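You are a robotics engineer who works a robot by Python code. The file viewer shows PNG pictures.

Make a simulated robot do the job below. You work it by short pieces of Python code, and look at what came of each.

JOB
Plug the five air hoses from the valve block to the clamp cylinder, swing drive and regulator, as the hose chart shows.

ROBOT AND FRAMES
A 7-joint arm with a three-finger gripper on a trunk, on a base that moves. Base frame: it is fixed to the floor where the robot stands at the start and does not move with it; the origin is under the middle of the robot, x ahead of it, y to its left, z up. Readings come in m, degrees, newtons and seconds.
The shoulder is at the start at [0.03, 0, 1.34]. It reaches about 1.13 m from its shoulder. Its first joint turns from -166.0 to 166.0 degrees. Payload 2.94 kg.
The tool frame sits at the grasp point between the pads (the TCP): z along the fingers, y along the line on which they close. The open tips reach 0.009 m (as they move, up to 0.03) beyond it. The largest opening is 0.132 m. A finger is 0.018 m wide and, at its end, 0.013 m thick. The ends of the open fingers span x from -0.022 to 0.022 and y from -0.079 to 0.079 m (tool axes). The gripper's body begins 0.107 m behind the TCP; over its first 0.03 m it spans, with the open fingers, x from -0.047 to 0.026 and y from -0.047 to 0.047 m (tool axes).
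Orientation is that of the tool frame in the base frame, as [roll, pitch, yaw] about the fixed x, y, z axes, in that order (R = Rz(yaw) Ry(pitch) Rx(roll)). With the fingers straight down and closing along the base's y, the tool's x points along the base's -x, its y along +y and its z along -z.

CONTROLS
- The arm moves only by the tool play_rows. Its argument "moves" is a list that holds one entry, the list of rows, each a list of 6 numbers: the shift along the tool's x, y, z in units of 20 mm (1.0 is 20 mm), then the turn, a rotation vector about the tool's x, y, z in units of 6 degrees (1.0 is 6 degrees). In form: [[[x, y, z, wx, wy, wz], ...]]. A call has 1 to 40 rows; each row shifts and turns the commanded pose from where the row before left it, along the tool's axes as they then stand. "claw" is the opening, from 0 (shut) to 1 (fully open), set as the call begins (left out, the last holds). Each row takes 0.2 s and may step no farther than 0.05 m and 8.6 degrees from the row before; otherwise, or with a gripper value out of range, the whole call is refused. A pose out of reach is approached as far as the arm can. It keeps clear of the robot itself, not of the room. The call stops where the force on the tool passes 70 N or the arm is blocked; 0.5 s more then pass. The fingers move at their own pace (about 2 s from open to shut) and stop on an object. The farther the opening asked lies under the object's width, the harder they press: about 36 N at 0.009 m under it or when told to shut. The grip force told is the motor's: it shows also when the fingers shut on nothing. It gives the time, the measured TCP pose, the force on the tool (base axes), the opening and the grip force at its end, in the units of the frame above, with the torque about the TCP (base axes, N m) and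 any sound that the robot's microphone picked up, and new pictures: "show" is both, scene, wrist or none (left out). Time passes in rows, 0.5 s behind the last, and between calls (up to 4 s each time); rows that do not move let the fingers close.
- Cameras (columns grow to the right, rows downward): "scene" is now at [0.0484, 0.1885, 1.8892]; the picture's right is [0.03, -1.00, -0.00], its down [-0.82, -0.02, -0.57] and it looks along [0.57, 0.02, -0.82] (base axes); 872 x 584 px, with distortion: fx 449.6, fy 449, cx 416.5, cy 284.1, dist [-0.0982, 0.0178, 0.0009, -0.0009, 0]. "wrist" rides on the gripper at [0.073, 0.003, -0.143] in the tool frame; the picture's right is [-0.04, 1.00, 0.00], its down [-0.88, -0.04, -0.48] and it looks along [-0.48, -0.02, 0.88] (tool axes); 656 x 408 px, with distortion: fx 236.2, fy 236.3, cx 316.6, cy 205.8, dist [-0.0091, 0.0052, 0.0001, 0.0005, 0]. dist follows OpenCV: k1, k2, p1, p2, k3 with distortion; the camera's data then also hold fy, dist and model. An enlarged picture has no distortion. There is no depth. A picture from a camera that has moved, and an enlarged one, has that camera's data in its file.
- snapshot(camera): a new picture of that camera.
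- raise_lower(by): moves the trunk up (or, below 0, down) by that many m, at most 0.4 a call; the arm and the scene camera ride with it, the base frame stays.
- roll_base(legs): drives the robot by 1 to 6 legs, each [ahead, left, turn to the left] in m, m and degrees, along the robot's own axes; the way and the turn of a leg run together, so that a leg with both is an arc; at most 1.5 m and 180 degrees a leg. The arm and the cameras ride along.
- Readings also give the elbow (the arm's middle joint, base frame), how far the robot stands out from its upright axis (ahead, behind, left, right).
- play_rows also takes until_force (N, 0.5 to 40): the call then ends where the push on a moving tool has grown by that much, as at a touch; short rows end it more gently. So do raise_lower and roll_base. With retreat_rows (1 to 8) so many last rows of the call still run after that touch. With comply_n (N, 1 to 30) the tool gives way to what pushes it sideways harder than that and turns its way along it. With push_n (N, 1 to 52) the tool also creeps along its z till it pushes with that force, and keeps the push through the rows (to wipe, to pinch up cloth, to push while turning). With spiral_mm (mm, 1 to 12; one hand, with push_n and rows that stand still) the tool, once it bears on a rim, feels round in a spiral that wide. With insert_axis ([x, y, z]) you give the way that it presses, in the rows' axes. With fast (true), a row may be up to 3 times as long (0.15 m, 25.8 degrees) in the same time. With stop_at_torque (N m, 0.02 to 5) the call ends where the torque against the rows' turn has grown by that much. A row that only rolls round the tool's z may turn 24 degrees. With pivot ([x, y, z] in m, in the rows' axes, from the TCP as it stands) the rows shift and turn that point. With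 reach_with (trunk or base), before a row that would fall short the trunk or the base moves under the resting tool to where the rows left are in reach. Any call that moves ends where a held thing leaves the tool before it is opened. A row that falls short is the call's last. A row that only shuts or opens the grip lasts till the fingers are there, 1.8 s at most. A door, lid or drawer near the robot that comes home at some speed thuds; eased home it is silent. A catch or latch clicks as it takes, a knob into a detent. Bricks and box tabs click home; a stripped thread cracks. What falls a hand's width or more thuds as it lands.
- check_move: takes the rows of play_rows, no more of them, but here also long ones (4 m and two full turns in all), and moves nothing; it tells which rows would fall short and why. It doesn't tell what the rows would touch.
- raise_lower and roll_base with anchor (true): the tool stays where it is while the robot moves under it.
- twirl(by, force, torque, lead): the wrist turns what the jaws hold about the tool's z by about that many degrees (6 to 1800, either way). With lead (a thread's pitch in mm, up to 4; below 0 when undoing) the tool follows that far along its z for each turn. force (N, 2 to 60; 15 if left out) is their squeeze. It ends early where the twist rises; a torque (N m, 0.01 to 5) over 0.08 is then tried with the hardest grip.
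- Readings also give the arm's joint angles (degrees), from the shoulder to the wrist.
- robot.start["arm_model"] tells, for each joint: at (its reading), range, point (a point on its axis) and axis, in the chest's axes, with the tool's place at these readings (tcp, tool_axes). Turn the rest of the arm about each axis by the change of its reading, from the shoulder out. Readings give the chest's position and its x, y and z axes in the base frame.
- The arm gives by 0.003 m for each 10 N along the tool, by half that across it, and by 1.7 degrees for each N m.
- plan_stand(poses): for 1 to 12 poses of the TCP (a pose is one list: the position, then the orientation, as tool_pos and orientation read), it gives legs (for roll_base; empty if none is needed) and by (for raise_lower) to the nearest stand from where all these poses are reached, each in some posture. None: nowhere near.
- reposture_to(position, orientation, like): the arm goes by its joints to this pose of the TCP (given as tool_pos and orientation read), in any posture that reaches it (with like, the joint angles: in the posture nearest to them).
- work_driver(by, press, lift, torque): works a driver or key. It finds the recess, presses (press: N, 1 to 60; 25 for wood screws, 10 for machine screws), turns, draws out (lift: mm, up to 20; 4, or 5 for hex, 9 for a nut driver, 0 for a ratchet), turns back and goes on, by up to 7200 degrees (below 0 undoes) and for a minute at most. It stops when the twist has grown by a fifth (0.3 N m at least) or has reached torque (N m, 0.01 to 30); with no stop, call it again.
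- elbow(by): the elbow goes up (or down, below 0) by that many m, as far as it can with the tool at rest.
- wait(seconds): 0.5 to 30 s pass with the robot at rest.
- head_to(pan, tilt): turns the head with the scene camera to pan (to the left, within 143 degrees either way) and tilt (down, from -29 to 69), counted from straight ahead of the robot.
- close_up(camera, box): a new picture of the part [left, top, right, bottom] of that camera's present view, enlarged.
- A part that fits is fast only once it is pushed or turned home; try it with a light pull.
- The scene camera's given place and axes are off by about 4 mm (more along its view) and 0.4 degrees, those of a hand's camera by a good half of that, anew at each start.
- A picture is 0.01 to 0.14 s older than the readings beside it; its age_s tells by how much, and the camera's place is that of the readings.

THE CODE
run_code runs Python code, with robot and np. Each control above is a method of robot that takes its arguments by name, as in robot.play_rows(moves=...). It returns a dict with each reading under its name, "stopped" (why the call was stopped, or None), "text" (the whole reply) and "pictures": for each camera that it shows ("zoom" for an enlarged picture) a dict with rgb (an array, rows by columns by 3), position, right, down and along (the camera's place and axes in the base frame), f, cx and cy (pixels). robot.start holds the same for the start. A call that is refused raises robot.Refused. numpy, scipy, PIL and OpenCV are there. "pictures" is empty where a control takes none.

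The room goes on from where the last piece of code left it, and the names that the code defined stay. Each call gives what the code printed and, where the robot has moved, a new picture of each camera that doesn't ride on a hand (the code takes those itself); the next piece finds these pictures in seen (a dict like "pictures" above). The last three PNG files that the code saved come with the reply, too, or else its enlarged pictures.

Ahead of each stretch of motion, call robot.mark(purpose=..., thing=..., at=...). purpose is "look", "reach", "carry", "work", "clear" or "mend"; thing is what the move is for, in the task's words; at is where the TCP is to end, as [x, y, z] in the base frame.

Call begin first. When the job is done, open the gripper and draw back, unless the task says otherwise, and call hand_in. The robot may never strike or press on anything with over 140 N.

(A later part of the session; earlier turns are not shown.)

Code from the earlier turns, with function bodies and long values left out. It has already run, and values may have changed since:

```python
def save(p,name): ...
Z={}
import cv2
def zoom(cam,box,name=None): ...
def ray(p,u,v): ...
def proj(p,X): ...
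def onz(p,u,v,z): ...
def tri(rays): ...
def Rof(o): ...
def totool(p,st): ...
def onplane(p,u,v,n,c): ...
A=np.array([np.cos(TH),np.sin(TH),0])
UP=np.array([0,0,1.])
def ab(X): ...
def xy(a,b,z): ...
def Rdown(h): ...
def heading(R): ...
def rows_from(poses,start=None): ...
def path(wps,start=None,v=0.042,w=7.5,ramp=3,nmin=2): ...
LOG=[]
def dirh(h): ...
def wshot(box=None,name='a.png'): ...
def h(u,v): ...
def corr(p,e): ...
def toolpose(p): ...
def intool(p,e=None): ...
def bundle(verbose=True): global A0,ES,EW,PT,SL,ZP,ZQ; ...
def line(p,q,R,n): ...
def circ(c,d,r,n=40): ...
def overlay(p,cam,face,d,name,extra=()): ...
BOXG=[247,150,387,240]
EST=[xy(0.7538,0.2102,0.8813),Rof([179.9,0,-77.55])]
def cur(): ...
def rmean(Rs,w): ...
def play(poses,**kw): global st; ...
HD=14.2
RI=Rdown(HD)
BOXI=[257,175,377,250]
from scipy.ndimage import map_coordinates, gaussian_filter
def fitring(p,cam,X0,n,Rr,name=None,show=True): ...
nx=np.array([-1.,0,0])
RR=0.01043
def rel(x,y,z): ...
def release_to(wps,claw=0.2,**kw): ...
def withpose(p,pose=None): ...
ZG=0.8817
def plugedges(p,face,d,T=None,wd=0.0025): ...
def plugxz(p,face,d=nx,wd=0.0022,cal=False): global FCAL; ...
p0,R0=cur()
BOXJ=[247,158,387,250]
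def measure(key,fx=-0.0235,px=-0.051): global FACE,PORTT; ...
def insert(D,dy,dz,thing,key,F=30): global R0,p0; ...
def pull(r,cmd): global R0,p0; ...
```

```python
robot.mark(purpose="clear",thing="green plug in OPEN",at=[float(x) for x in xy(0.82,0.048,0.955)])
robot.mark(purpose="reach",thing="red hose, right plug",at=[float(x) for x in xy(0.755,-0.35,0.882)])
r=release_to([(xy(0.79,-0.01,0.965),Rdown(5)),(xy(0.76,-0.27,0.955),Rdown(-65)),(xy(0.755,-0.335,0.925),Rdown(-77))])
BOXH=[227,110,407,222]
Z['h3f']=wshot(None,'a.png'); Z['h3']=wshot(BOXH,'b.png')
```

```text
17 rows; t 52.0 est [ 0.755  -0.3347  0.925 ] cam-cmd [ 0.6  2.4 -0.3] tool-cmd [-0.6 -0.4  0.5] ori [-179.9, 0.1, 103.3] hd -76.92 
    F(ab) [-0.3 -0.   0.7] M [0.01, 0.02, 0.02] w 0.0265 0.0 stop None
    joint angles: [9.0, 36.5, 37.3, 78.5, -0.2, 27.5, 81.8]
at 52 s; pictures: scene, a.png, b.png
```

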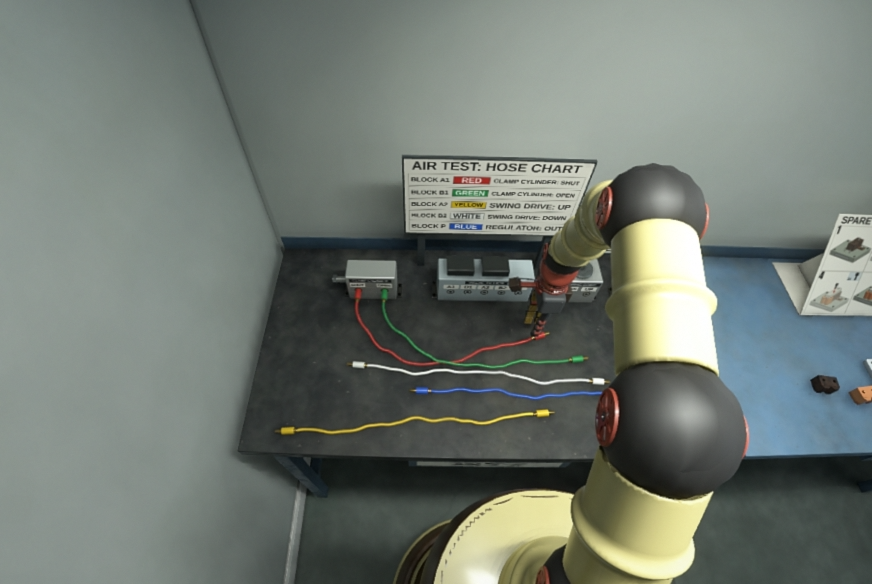

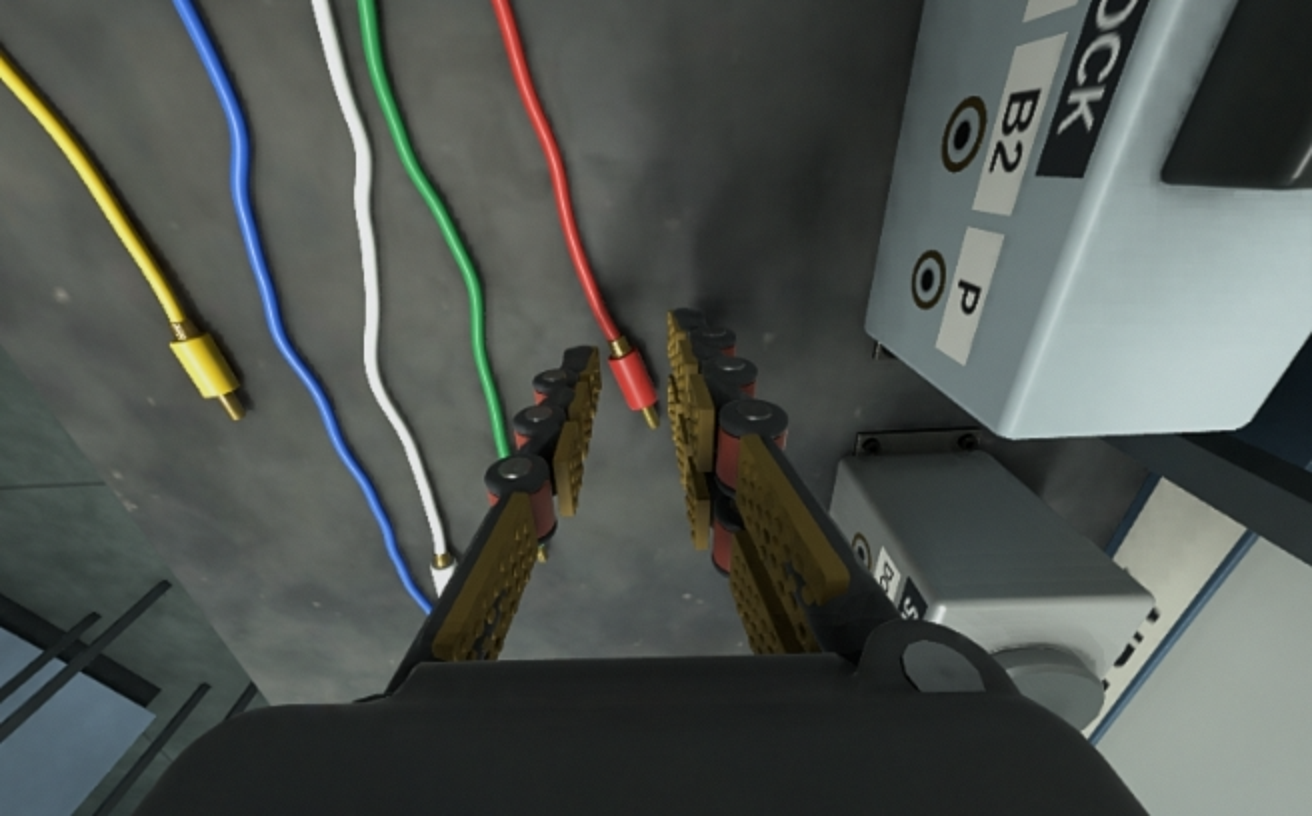

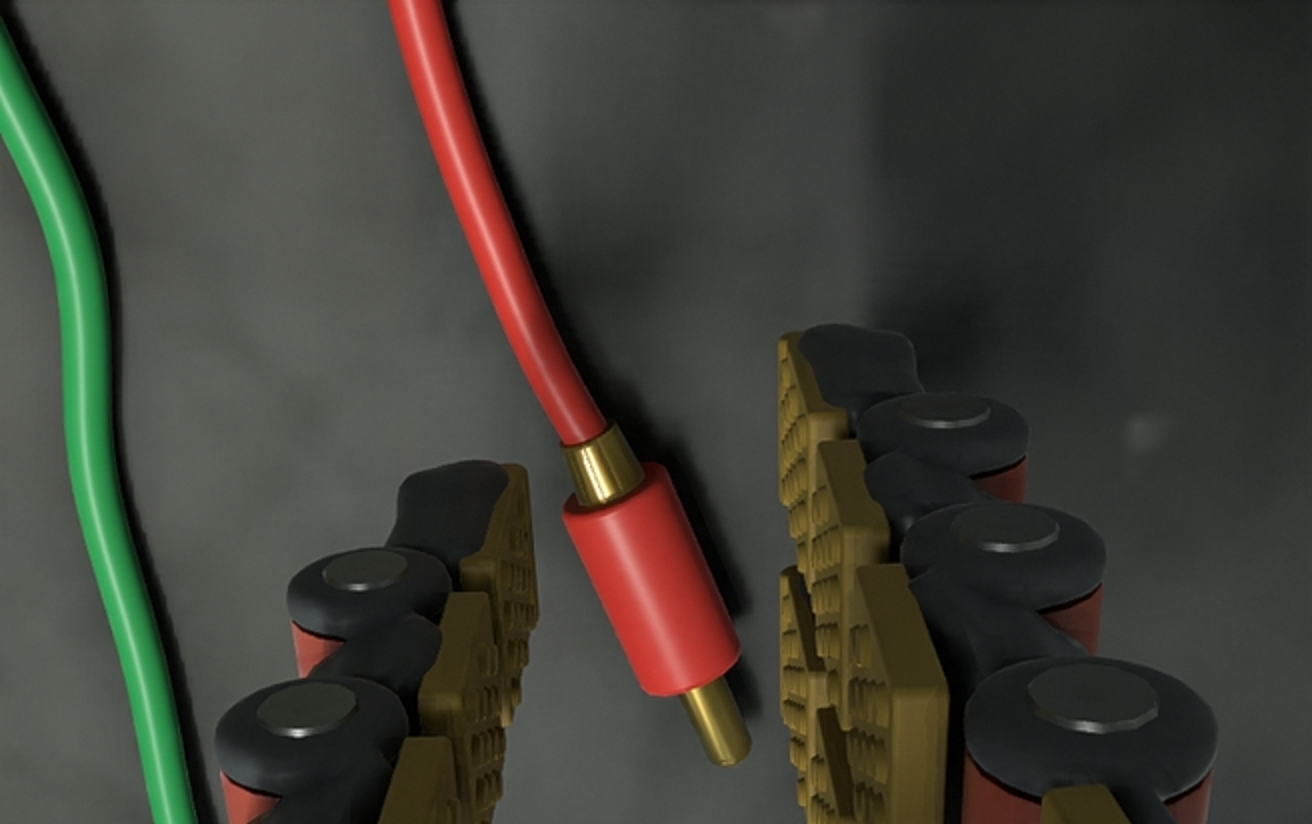

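```python
ZPL=0.8582
def plugfrom(key,tip,face,rear,name='c.png'):
    p=Z[key]; c=withpose(p); P=[onz(c,*h(*q),ZPL) for q in (tip,face,rear)]
    d=P[0]-P[2]; L=np.linalg.norm(d); d/=L; f=(P[0]-0.0155*d+P[1]+P[2]+0.028*d)/3
    print('face',ab(f),'hd',np.degrees(np.arctan2(d[1],d[0])).round(1),'len',round(L,4))
    if name: overlay(p,c,f,d,name)
    return f,np.degrees(np.arctan2(d[1],d[0]))
def descend(f,hd,key,via=None,s=0.0238):
    g=f-s*dirh(hd); g[2]=ZG; Rg=Rdown(hd)
    r=play(path((via or [])+[(g+UP*0.02,Rg),(g,Rg)],v=0.014,w=6,ramp=2))
    Z[key]=p=wshot(BOXG,None); fx=plugxz(p,[-s,0,0.0235]); overlay(p,intool(p),fx,nx,'b.png'); return fx
ZG=0.8815
Z['sx']=zoom('scene',[340,280,520,400],'a.png')
f,hd=plugfrom('h3',(731,752),(691,668),(614,490))
fx=descend(f,hd,'g3')
```

```text
face [ 0.7578 -0.3708  0.8582] hd -57.0 len 0.0426
7 rows; t 53.7 est [ 0.7499 -0.3487  0.8816] cam-cmd [ 0.3 -0.7  0. ] tool-cmd [-0.9 -2.5  0.4] ori [-179.8, 0.0, 122.6] hd -57.11 
    F(ab) [ 0.1  0.4 -0.2] M [0.0, -0.01, 0.0] w 0.0265 0.1 stop None
    joint angles: [10.6, 40.8, 38.2, 76.1, -0.1, 24.7, 60.6]
plug face [-0.0216  0.      0.0236] res(0.1mm) [ 0.5 -0.3 -1.2  0.8]
at 54 s; pictures: scene, a.png, c.png, b.png
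```

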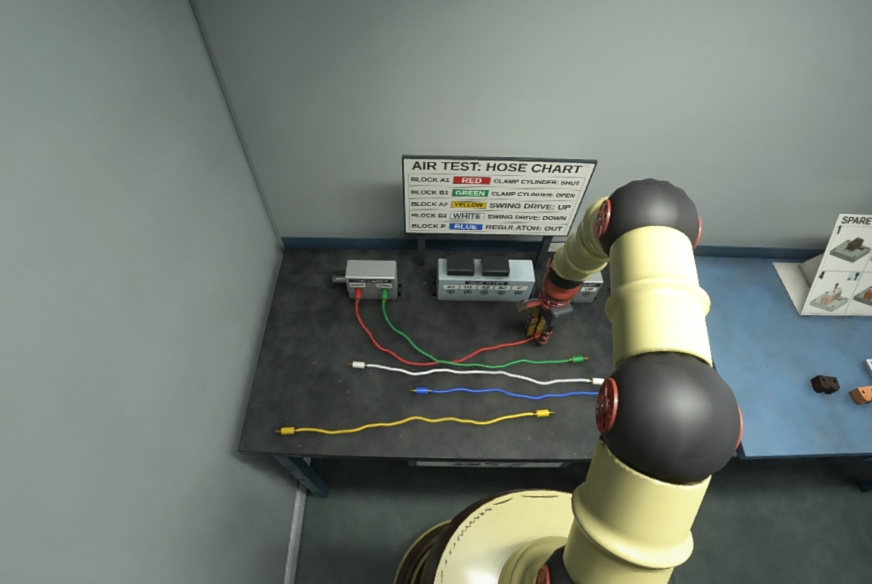

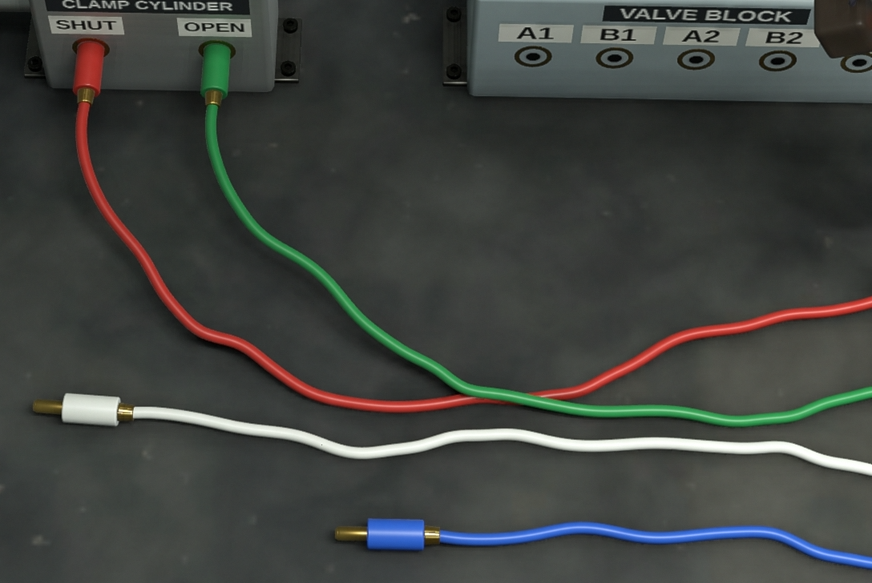

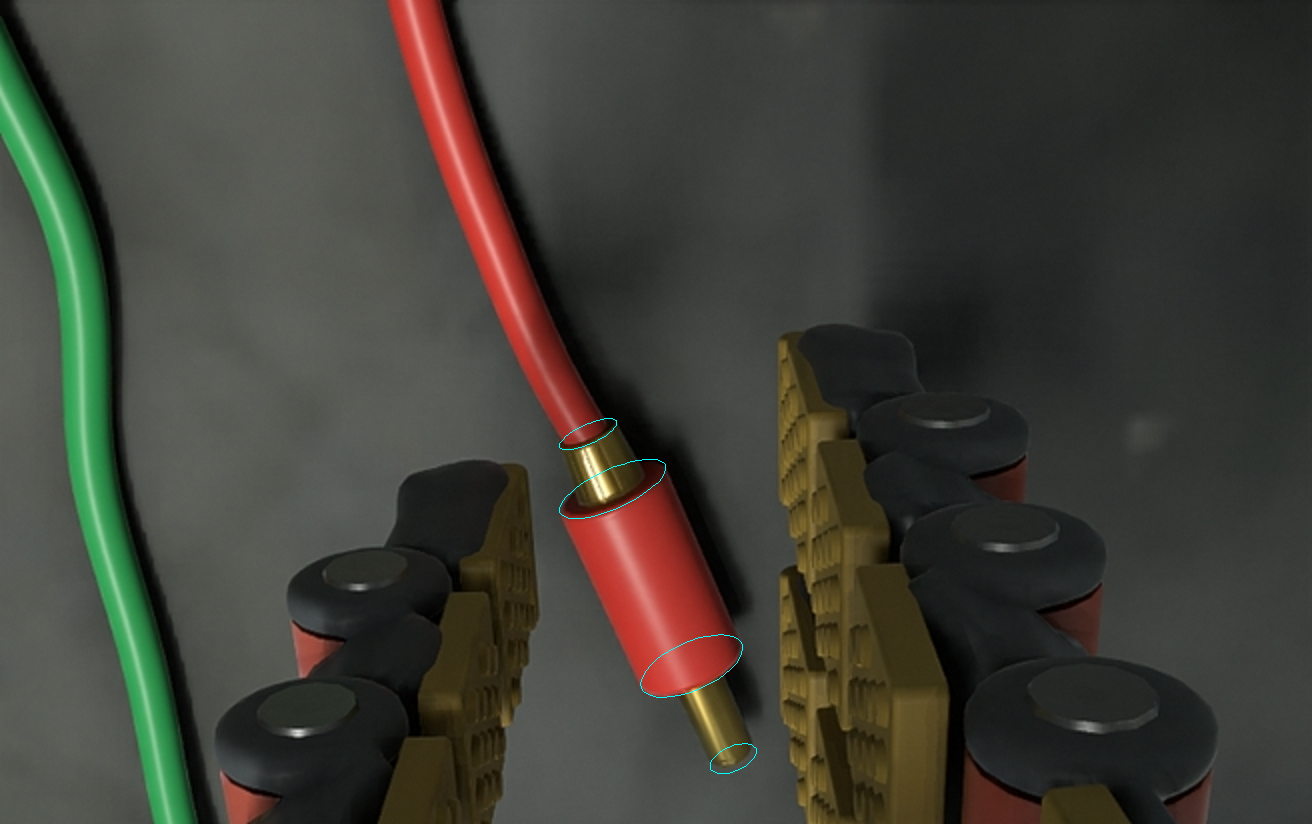

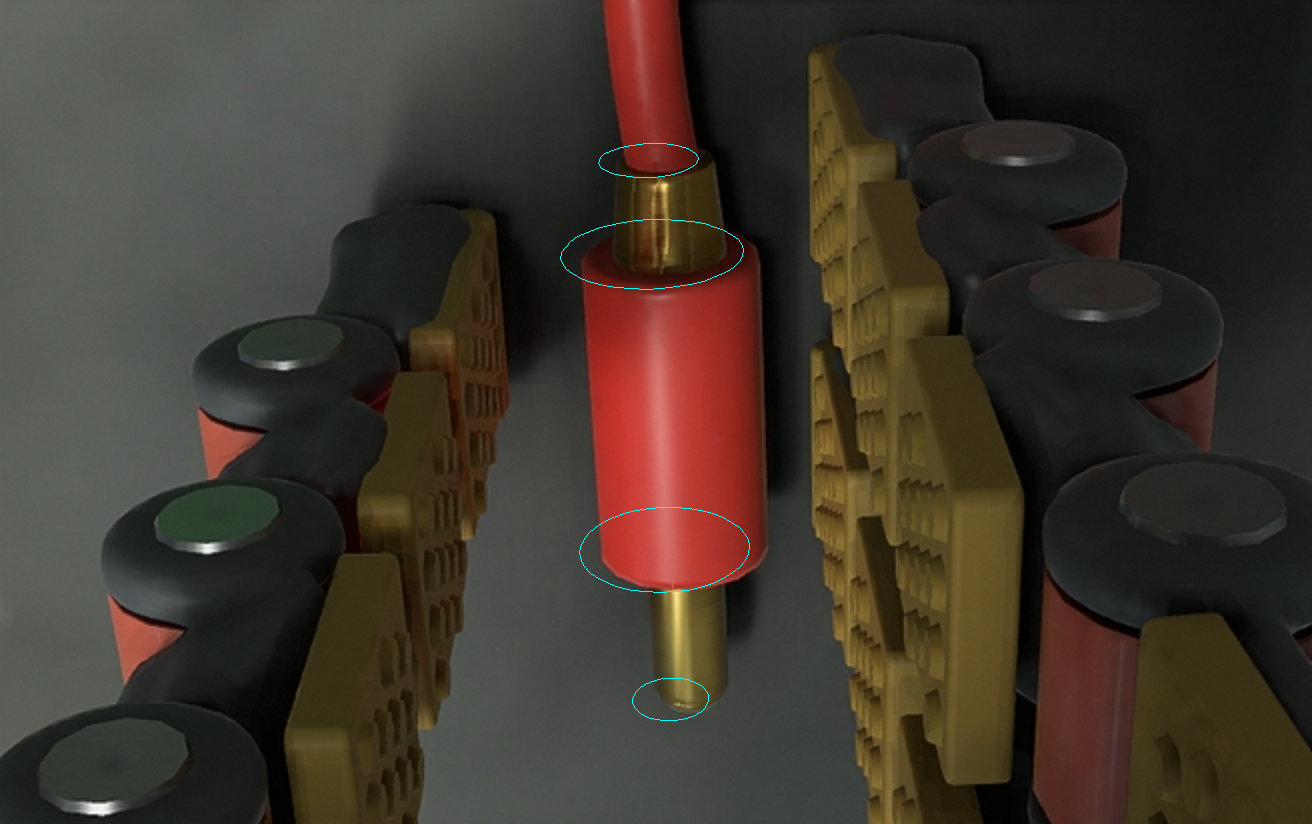

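```python
def grip(fx,y,key,s=0.0238,zt=0.0235,dh=0):
    global p0,R0
    p0,R0=cur(); dz=float(np.clip(fx[2]-zt,-0.001,0.0012)); q=rel(fx[0]+s,y,dz); Q=Rdown(heading(R0)+dh)
    r=play([(q,Q)]*4,claw=0.04)
    Z[key]=p=wshot(BOXG,None); g=np.array([-s,0,fx[2]-dz]); f=plugxz(p,g); overlay(p,intool(p),f,nx,'c.png'); return r
BP={'A1':-0.1265,'B1':-0.1715,'A2':-0.2165,'B2':-0.2615,'P':-0.3065,'DOWN':-0.4413,'UP':-0.4914,'OUT':-0.6266}
def pre(k): return xy(0.8105,BP[k],0.918)
r=grip(fx,0.0016,'g3c')
assert 0.0135<r['grip_width']<0.0155
robot.mark(purpose="carry",thing="red hose plug to valve block A1",at=[float(x) for x in pre('A1')+0.027*A])
r=play(path([(xy(0.755,-0.335,0.91),Rdown(-53)),(xy(0.79,-0.2,0.925),Rdown(-10)),(pre('A1'),RI)],v=0.03))
def measure(key,fx=-0.0238,px=-0.051,zf=0.0235):
    global FACE,PORTT
    Z[key+'f']=wshot(None,'a.png'); Z[key]=p=wshot(BOXJ,None); T=intool(p)
    FACE=plugxz(p,[fx,0,zf],wd=0.0010)
    pz=wshot([277,218,357,268],None); Tz=intool(pz)
    im=gaussian_filter(pz['rgb'].astype(float).sum(2),1.5); pe=proj(Tz,np.array([px,0,0.023]))[0]
    best=None
    for u in range(int(pe[0])-50,int(pe[0])+51,2):
        for v in range(int(pe[1])-50,int(pe[1])+51,2):
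            s=im[v-10:v+11,u-22:u+23].mean()
            if best is None or s<best[0]: best=(s,u,v)
    s,u,v=best; m=(im<s+0.5*(np.median(im[v-35:v+35,u-55:u+55])-s)).astype(np.uint8)
    n,lab,stt,cen=cv2.connectedComponentsWithStats(m); k=lab[v,u]
    X0=onplane(Tz,*cen[k],[1,0,0],px); print('hole',X0,stt[k,2:])
    PORTT=fitring(pz,Tz,X0,nx,RR)
    overlay(p,T,np.array([fx,0,zf]),nx,'b.png',[circ(PORTT,nx,RR)])
    print('port-face',(PORTT-FACE)*1000,'port abs',ab(EST[0]+EST[1]@PORTT))
measure('i3')
```

```text
4 rows; t 54.6 est [ 0.7504 -0.3462  0.8815] cam-cmd [-0.6  0.8  0.1] tool-cmd [-2.  -1.   0.1] ori [-179.8, 0.0, 122.6] hd -57.18 
    F(ab) [-0.2 -0.  -0.4] M [-0.01, -0.02, 0.01] w 0.0148 19.2 stop None
    mean force: [0.36, -0.03, 0.04] | joint angles: [10.3, 40.8, 38.2, 76.0, -0.1, 24.8, 61.0]
plug face [-0.0239  0.      0.0231] res(0.1mm) [ 0.5 -1.1  0.8 -0.3]
13 rows; t 57.8 est [ 0.8103 -0.1265  0.9177] cam-cmd [ 0.3  0.5 -0.5] tool-cmd [-1.6 -0.7 -1.4] ori [180.0, 0.3, -165.7] hd 14.24 
    F(ab) [ 0.9 -0.9  0.1] M [0.0, -0.01, 0.01] w 0.0148 31.3 stop None
    joint angles: [-10.2, 43.6, 33.2, 69.8, 0.0, 32.8, 9.7]
plug face [-0.0237  0.      0.0229] res(0.1mm) [-2.3  2.8  0.6 -0.6]
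hole [-0.051  -0.0005  0.0224] [  75   45 2672]
ring [-0.0505 -0.0004  0.0215] n 62 rms(0.1mm) 0.69
port-face [-26.8238  -0.4309  -1.3238] port abs [ 0.8608 -0.1267  0.8962]
at 58 s; pictures: scene, c.png, a.png, b.png
```

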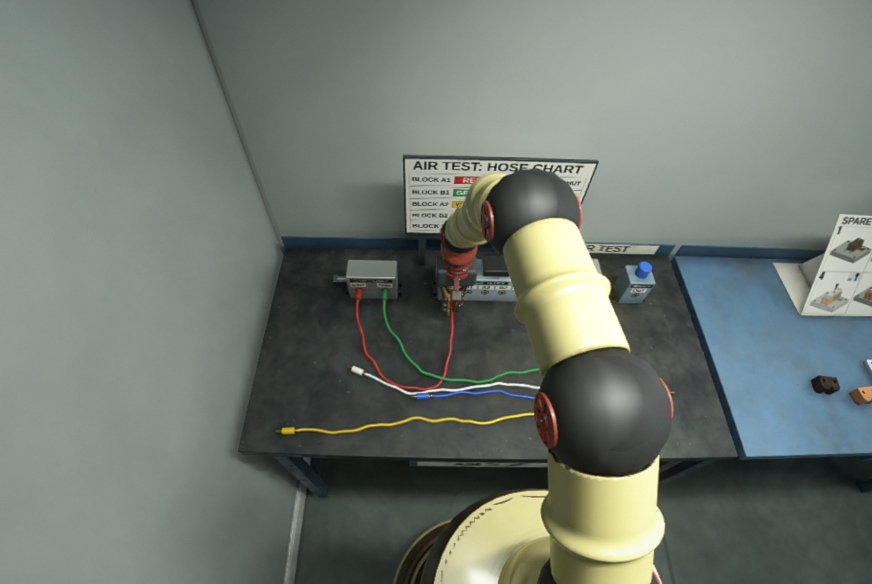

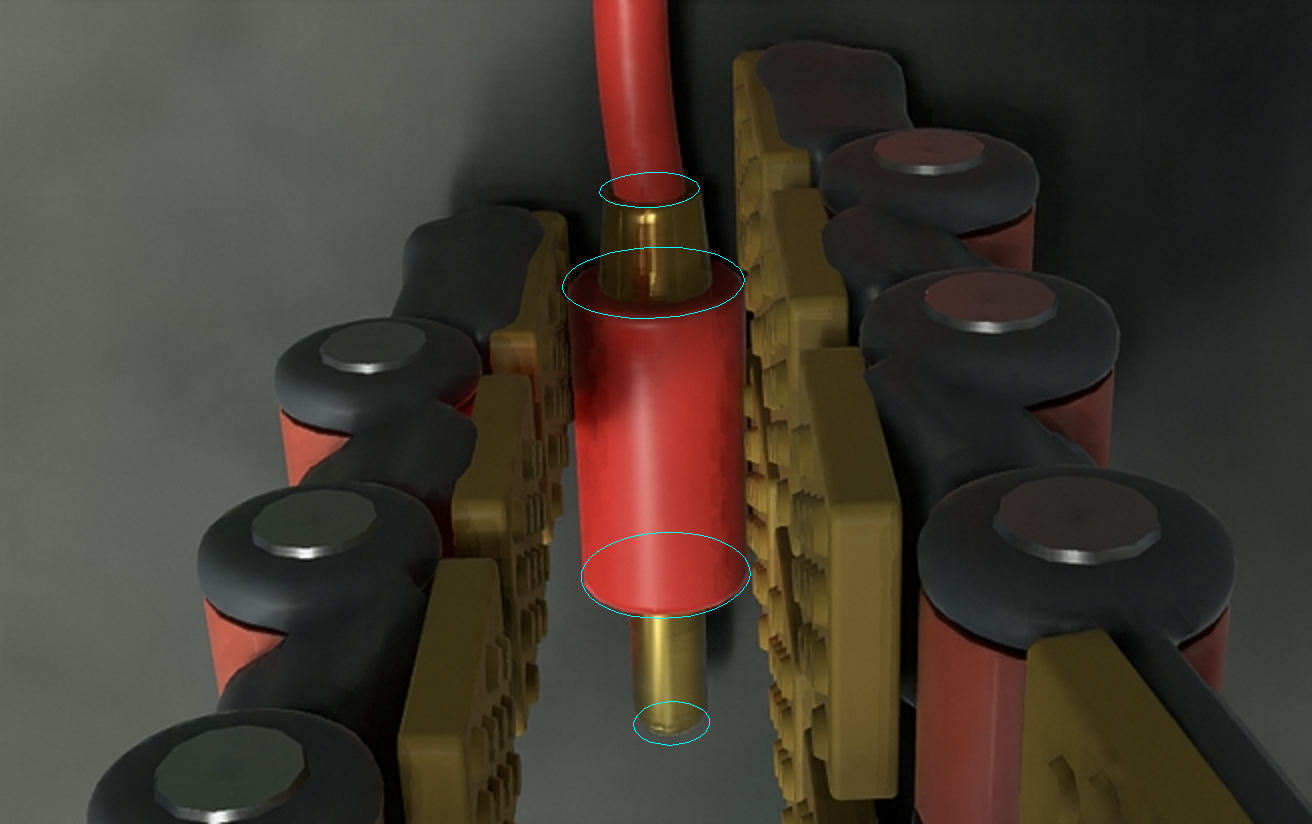

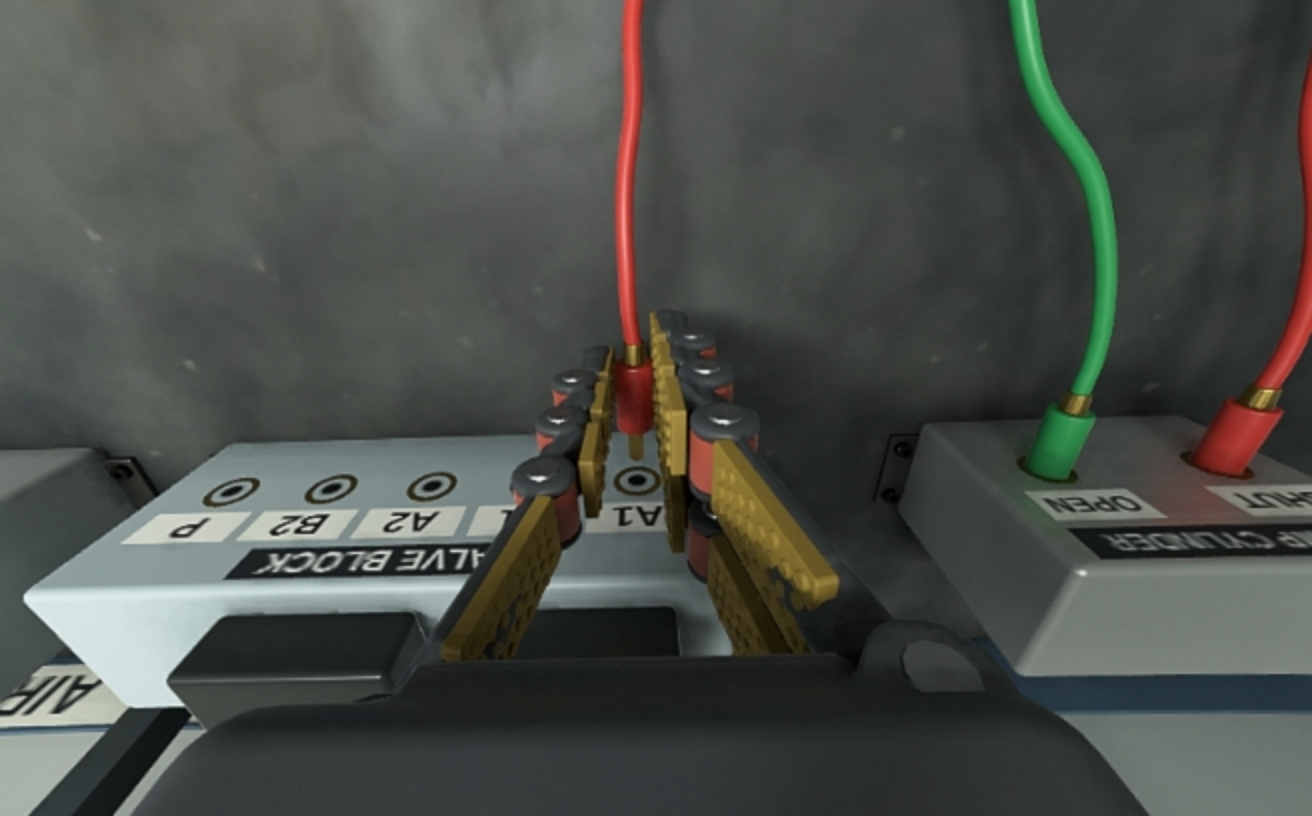

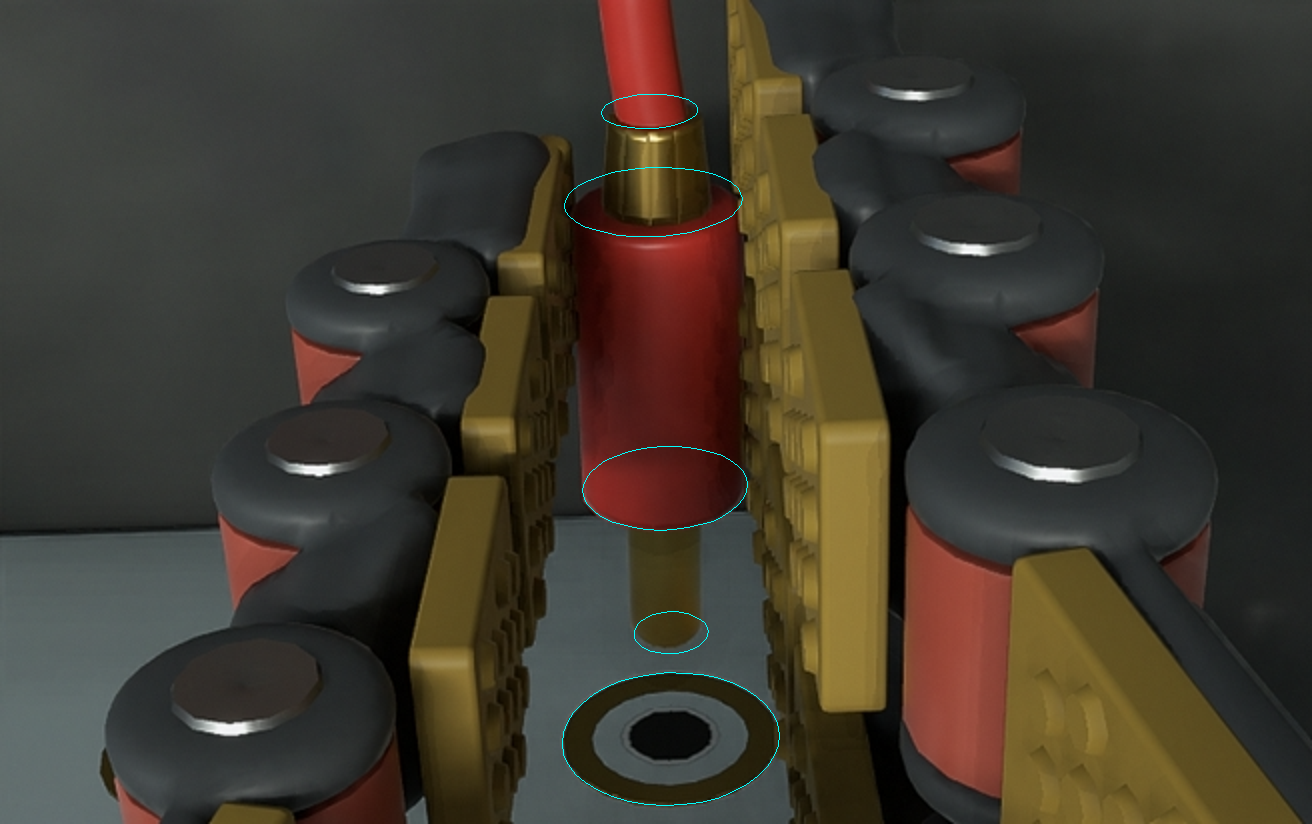

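```python
def insert(D,dy,dz,thing,key,F=30,over=0.014):
    global p0,R0
    p0,R0=cur(); RI_=RI.copy(); ps0=p0.copy()
    robot.mark(purpose="work",thing=thing,at=[float(x) for x in rel(-D,dy,dz)])
    gap=D-0.016
    ps=[(rel(-gap*0.35,dy*0.7,dz*0.7),RI_),(rel(-gap*0.75,dy,dz),RI_)]+line(rel(-gap*0.75,dy,dz),rel(-D+0.003,dy,dz),RI_,6)+line(rel(-D+0.003,dy,dz),rel(-D-over,dy,dz),RI_,9)
    r=play(ps,until_force=F); went=(EST[0]-ps0)@A
    print('went',round(went,4),'of',round(D,4))
    if 'snap' in r['text']: r=pull(r,ps[-1][0])
    else: print('NO SNAP')
    Z[key]=p=wshot(BOXI,'b.png')
    return r
r=insert(0.027,0,-0.0011,"red hose plug into valve block A1, then a light pull",'j3')
```

```text
17 rows; t 61.5 est [ 0.8378 -0.1263  0.9178] cam-cmd [-12.2   1.7  -1.6] tool-cmd [-14.7  -1.6  -0.6] ori [-179.7, -1.8, -165.8] hd 14.22 
    F(ab) [-26.6  -2.2   5.6] M [-0.21, 0.58, -0.02] w 0.0148 30.9 stop None
    joint angles: [-9.7, 49.7, 29.2, 62.9, 0.1, 39.8, 9.3] | heard: snap
went 0.0275 of 0.027
5 rows; t 62.9 est [ 0.8354 -0.1262  0.9185] cam-cmd [ 4.1  1.1 -1.3] tool-cmd [ 2.7  0.2 -1.1] ori [-179.9, 0.2, -165.8] hd 14.21 
    F(ab) [ 5.9 -1.4 -5.6] M [-0.05, 0.02, -0.03] w 0.0148 30.9 stop None
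    joint angles: [-9.8, 46.6, 31.1, 66.0, -0.1, 35.6, 9.5]
at 63 s; pictures: scene, b.png
```

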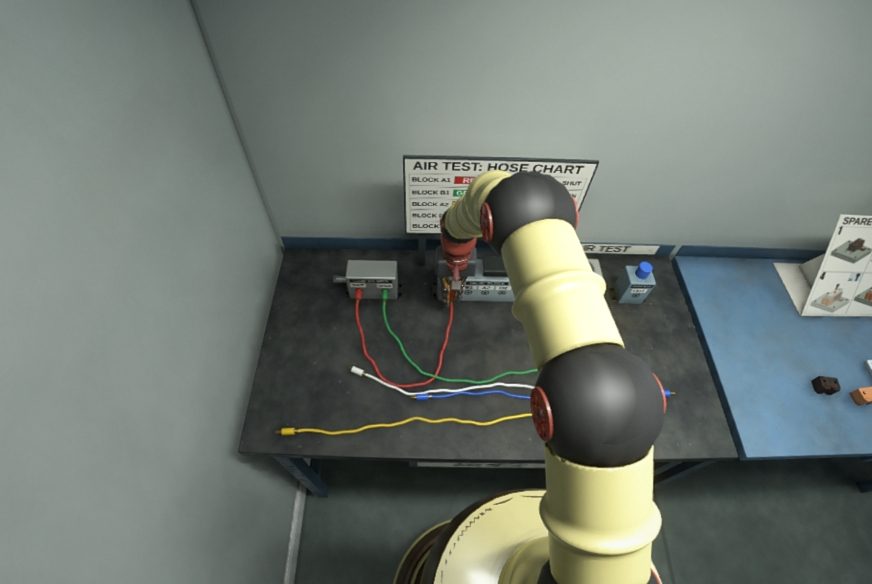

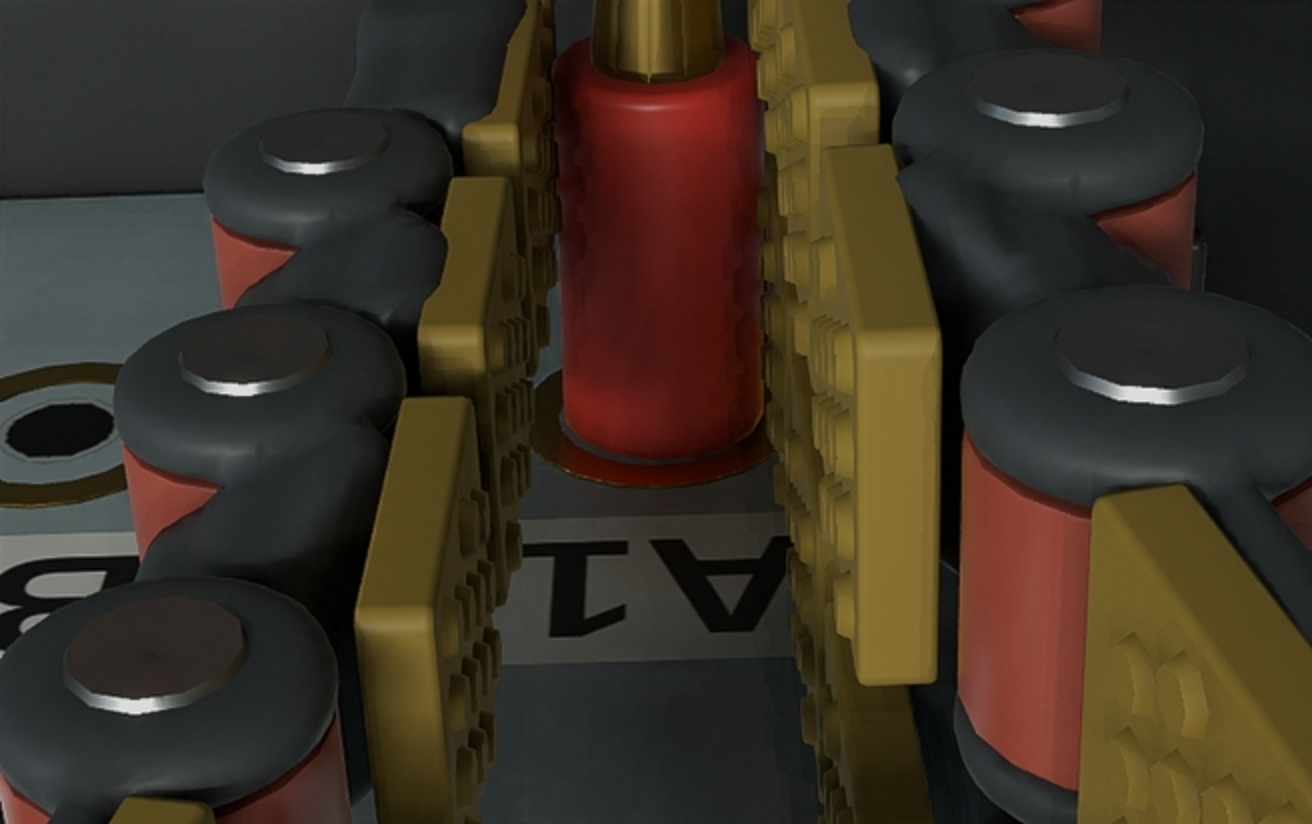

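```python
print(ab(onz(corr(seen['scene'],ES),530,371,0.855)))
robot.mark(purpose="clear",thing="red plug in A1",at=[float(x) for x in xy(0.82,-0.126,0.955)])
robot.mark(purpose="reach",thing="green hose, right plug",at=[float(x) for x in xy(0.68,-0.43,0.882)])
r=release_to([(xy(0.785,-0.18,0.96),Rdown(2)),(xy(0.70,-0.36,0.95),Rdown(-60)),(xy(0.675,-0.41,0.925),Rdown(-70))])
Z['h4f']=wshot(None,'a.png'); Z['h4']=wshot(BOXH,'b.png')
```

```text
[ 0.6585 -0.3193  0.855 ]
15 rows; t 68.2 est [ 0.6744 -0.4099  0.9255] cam-cmd [-1.6  0.6  1. ] tool-cmd [-2.4 -0.1  2.1] ori [180.0, -0.1, 110.4] hd -69.9 
    F(ab) [-0.3 -0.3 -0.1] M [0.04, -0.02, 0.01] w 0.0264 0.1 stop None
    joint angles: [18.6, 29.6, 41.8, 86.9, 0.4, 21.4, 64.5]
at 68 s; pictures: scene, a.png, b.png
```

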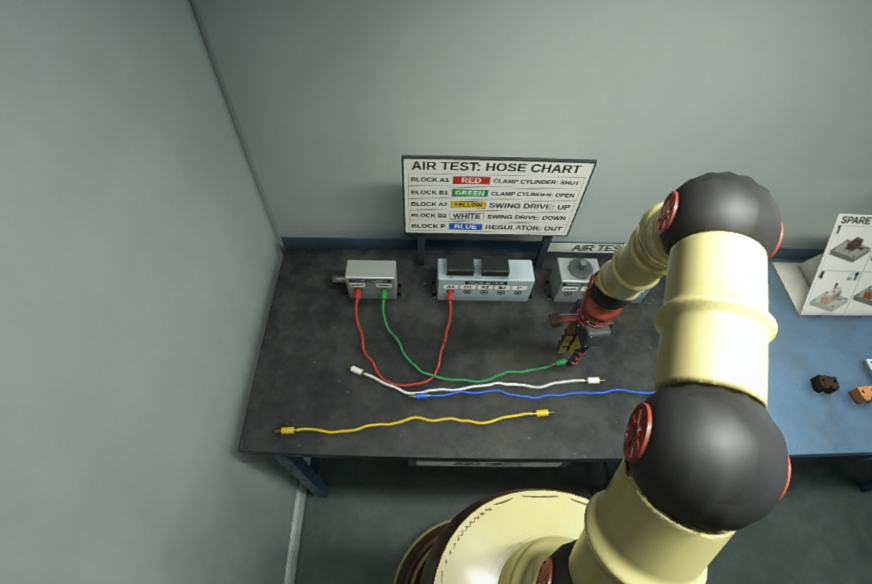

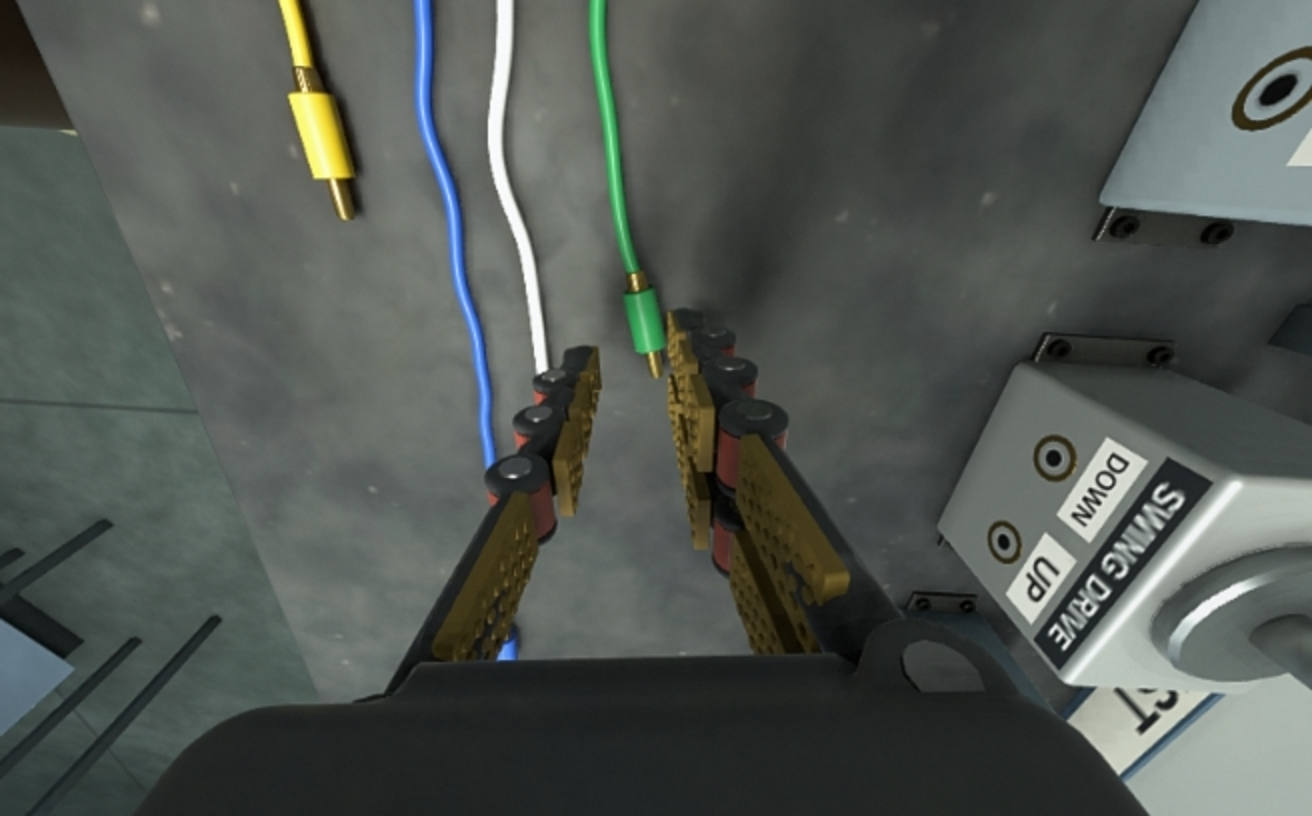

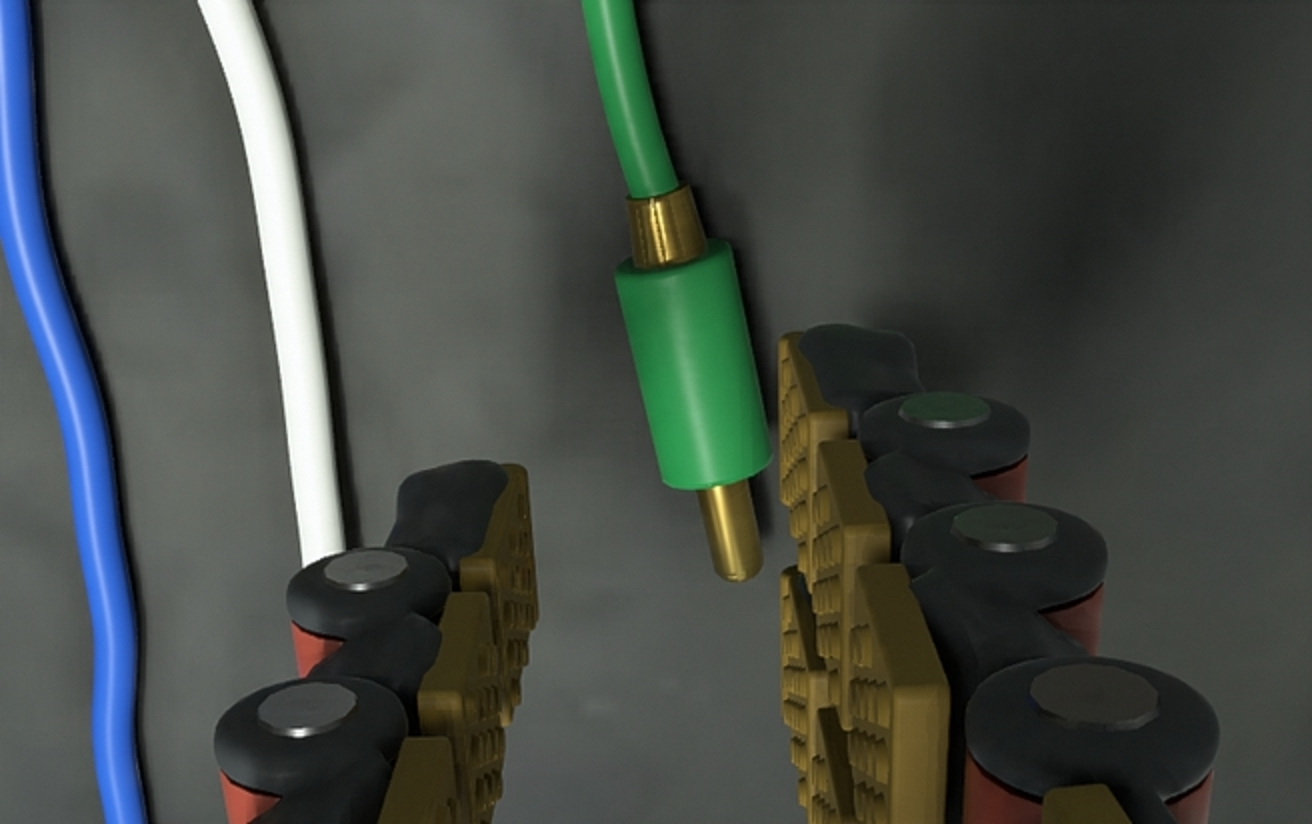

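```python
Z['sx']=zoom('scene',[335,335,485,435],'a.png')
c=withpose(Z['h4f'])
for k,q in {'DOWN':(1054,458),'UP':(1004,542)}.items():
    u,v=h(*q); pz=wshot([u-40,v-25,u+40,v+25],None); cz=withpose(pz)
    X=fitring(pz,cz,onplane(c,u,v,A,0.862),dirh(HD),RR,show=False); print(k,ab(X),ab(onplane(c,u,v,A,0.862)))
f,hd=plugfrom('h4',(739,568),(717,467),(673,255),None)
fx=descend(f,hd,'g4')
```

```text
DOWN [ 0.8634 -0.4427  0.8933] [ 0.862  -0.4417  0.8945]
UP [ 0.8631 -0.4925  0.8938] [ 0.862  -0.4915  0.8947]
face [ 0.6826 -0.4161  0.8582] hd -59.9 len 0.0426
6 rows; t 70.4 est [ 0.6761 -0.3934  0.8819] cam-cmd [ 0.1 -0.   1. ] tool-cmd [ 0.3 -0.7  1.6] ori [179.9, -0.1, 119.9] hd -59.98 
    F(ab) [0.  0.1 0.3] M [0.01, 0.02, 0.01] w 0.0264 0.0 stop None
    joint angles: [16.9, 34.4, 43.1, 84.0, 0.7, 18.1, 56.5]
plug face [-0.0222  0.      0.0226] res(0.1mm) [ 1.1 -3.1  0.3 -0. ]
at 70 s; pictures: scene, a.png, b.png
```

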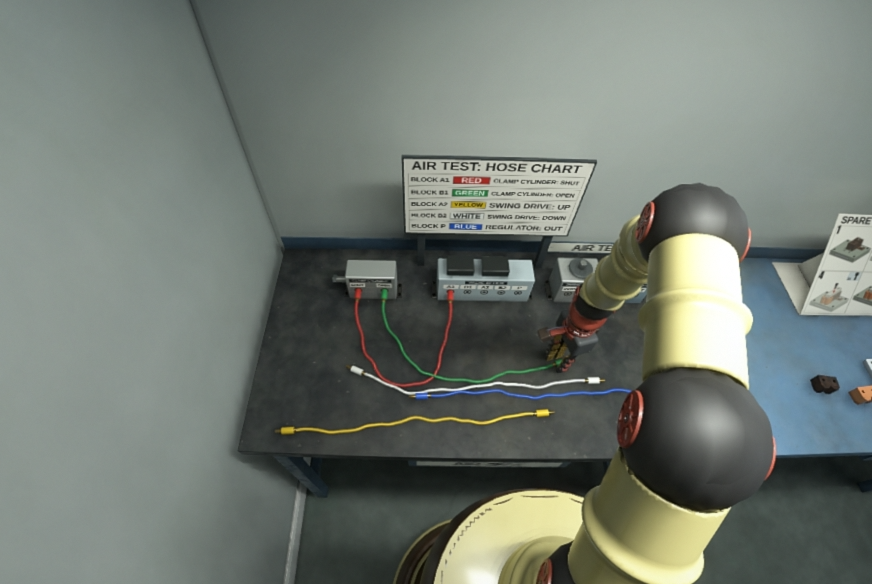

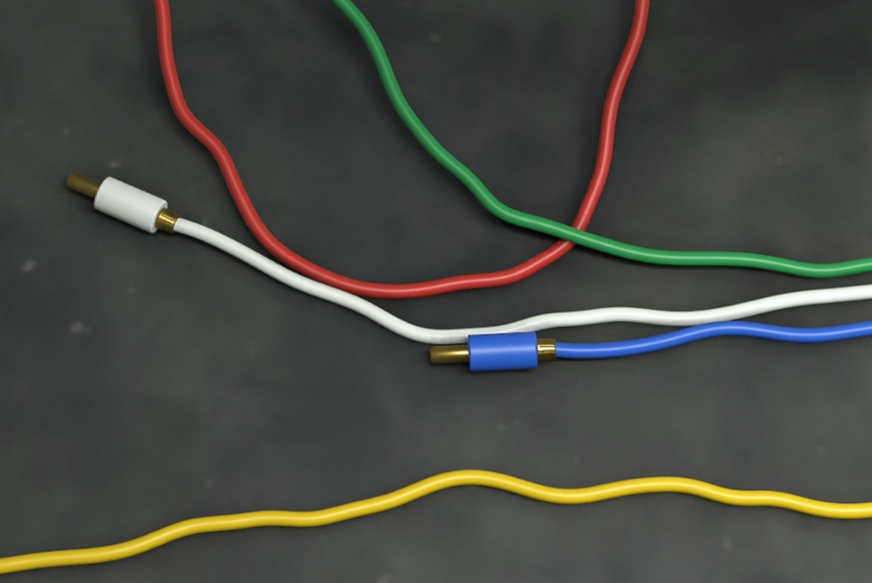

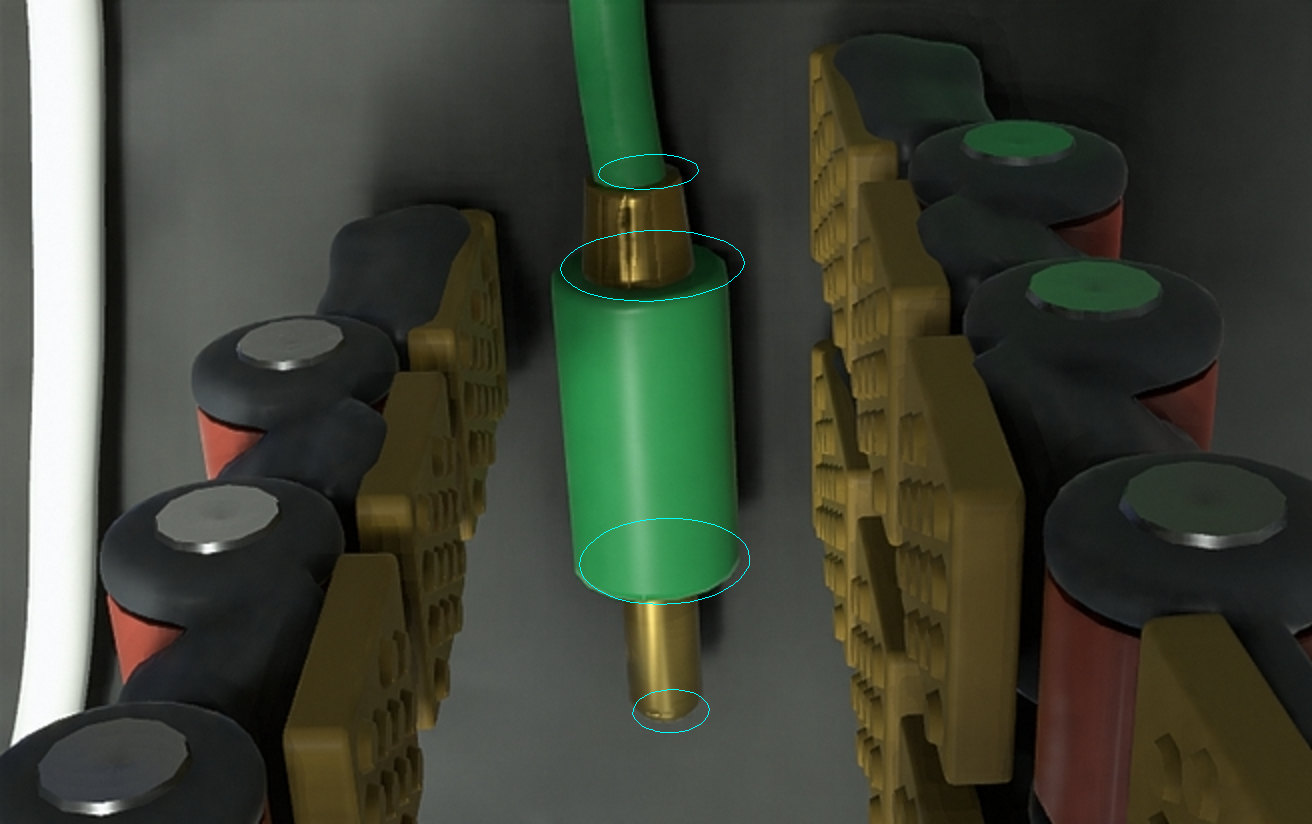

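```python
fx=np.array([-0.0223,0,0.0232])
r=grip(fx,-0.0009,'g4c')
assert 0.0135<r['grip_width']<0.0155
ZI=0.9185
def pre(k): return xy(0.8105,BP[k],ZI)
robot.mark(purpose="carry",thing="green hose plug to valve block B1",at=[float(x) for x in pre('B1')+0.027*A])
r=play(path([(xy(0.685,-0.385,0.91),Rdown(-56)),(xy(0.78,-0.25,0.925),Rdown(-10)),(pre('B1'),RI)],v=0.03))
measure('i4')
```

```text
4 rows; t 71.3 est [ 0.6752 -0.3919  0.8826] cam-cmd [2.3 2.4 0.6] tool-cmd [ 0.6 -0.1  2. ] ori [179.9, -0.1, 119.9] hd -60.03 
    F(ab) [ 0.4  0.5 -0.3] M [0.0, 0.0, 0.0] w 0.015 18.9 stop None
    mean force: [0.09, -0.29, 0.11] | joint angles: [16.7, 34.4, 43.1, 84.0, 0.7, 18.2, 56.6]
plug face [-0.0242  0.      0.0234] res(0.1mm) [ 0.7 -2.2  1.2 -0.5]
13 rows; t 75.0 est [ 0.8102 -0.1713  0.9175] cam-cmd [-0.   0.8 -3.7] tool-cmd [-1.6  0.5 -2.7] ori [-180.0, -0.2, -165.7] hd 14.22 
    F(ab) [ 0.2 -0.9  0.3] M [-0.02, 0.02, 0.03] w 0.015 30.2 stop None
    joint angles: [-6.3, 43.2, 33.8, 70.1, -0.1, 32.7, 5.9]
plug face [-0.0242  0.      0.0236] res(0.1mm) [ 0.8 -1.3  0.2  0. ]
hole [-0.051  -0.0009  0.0204] [  75   45 2701]
ring [-0.0512 -0.0009  0.0205] n 65 rms(0.1mm) 0.47
port-face [-27.01   -0.863  -3.162] port abs [ 0.8615 -0.172   0.897 ]
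at 75 s; pictures: scene, c.png, a.png, b.png
```

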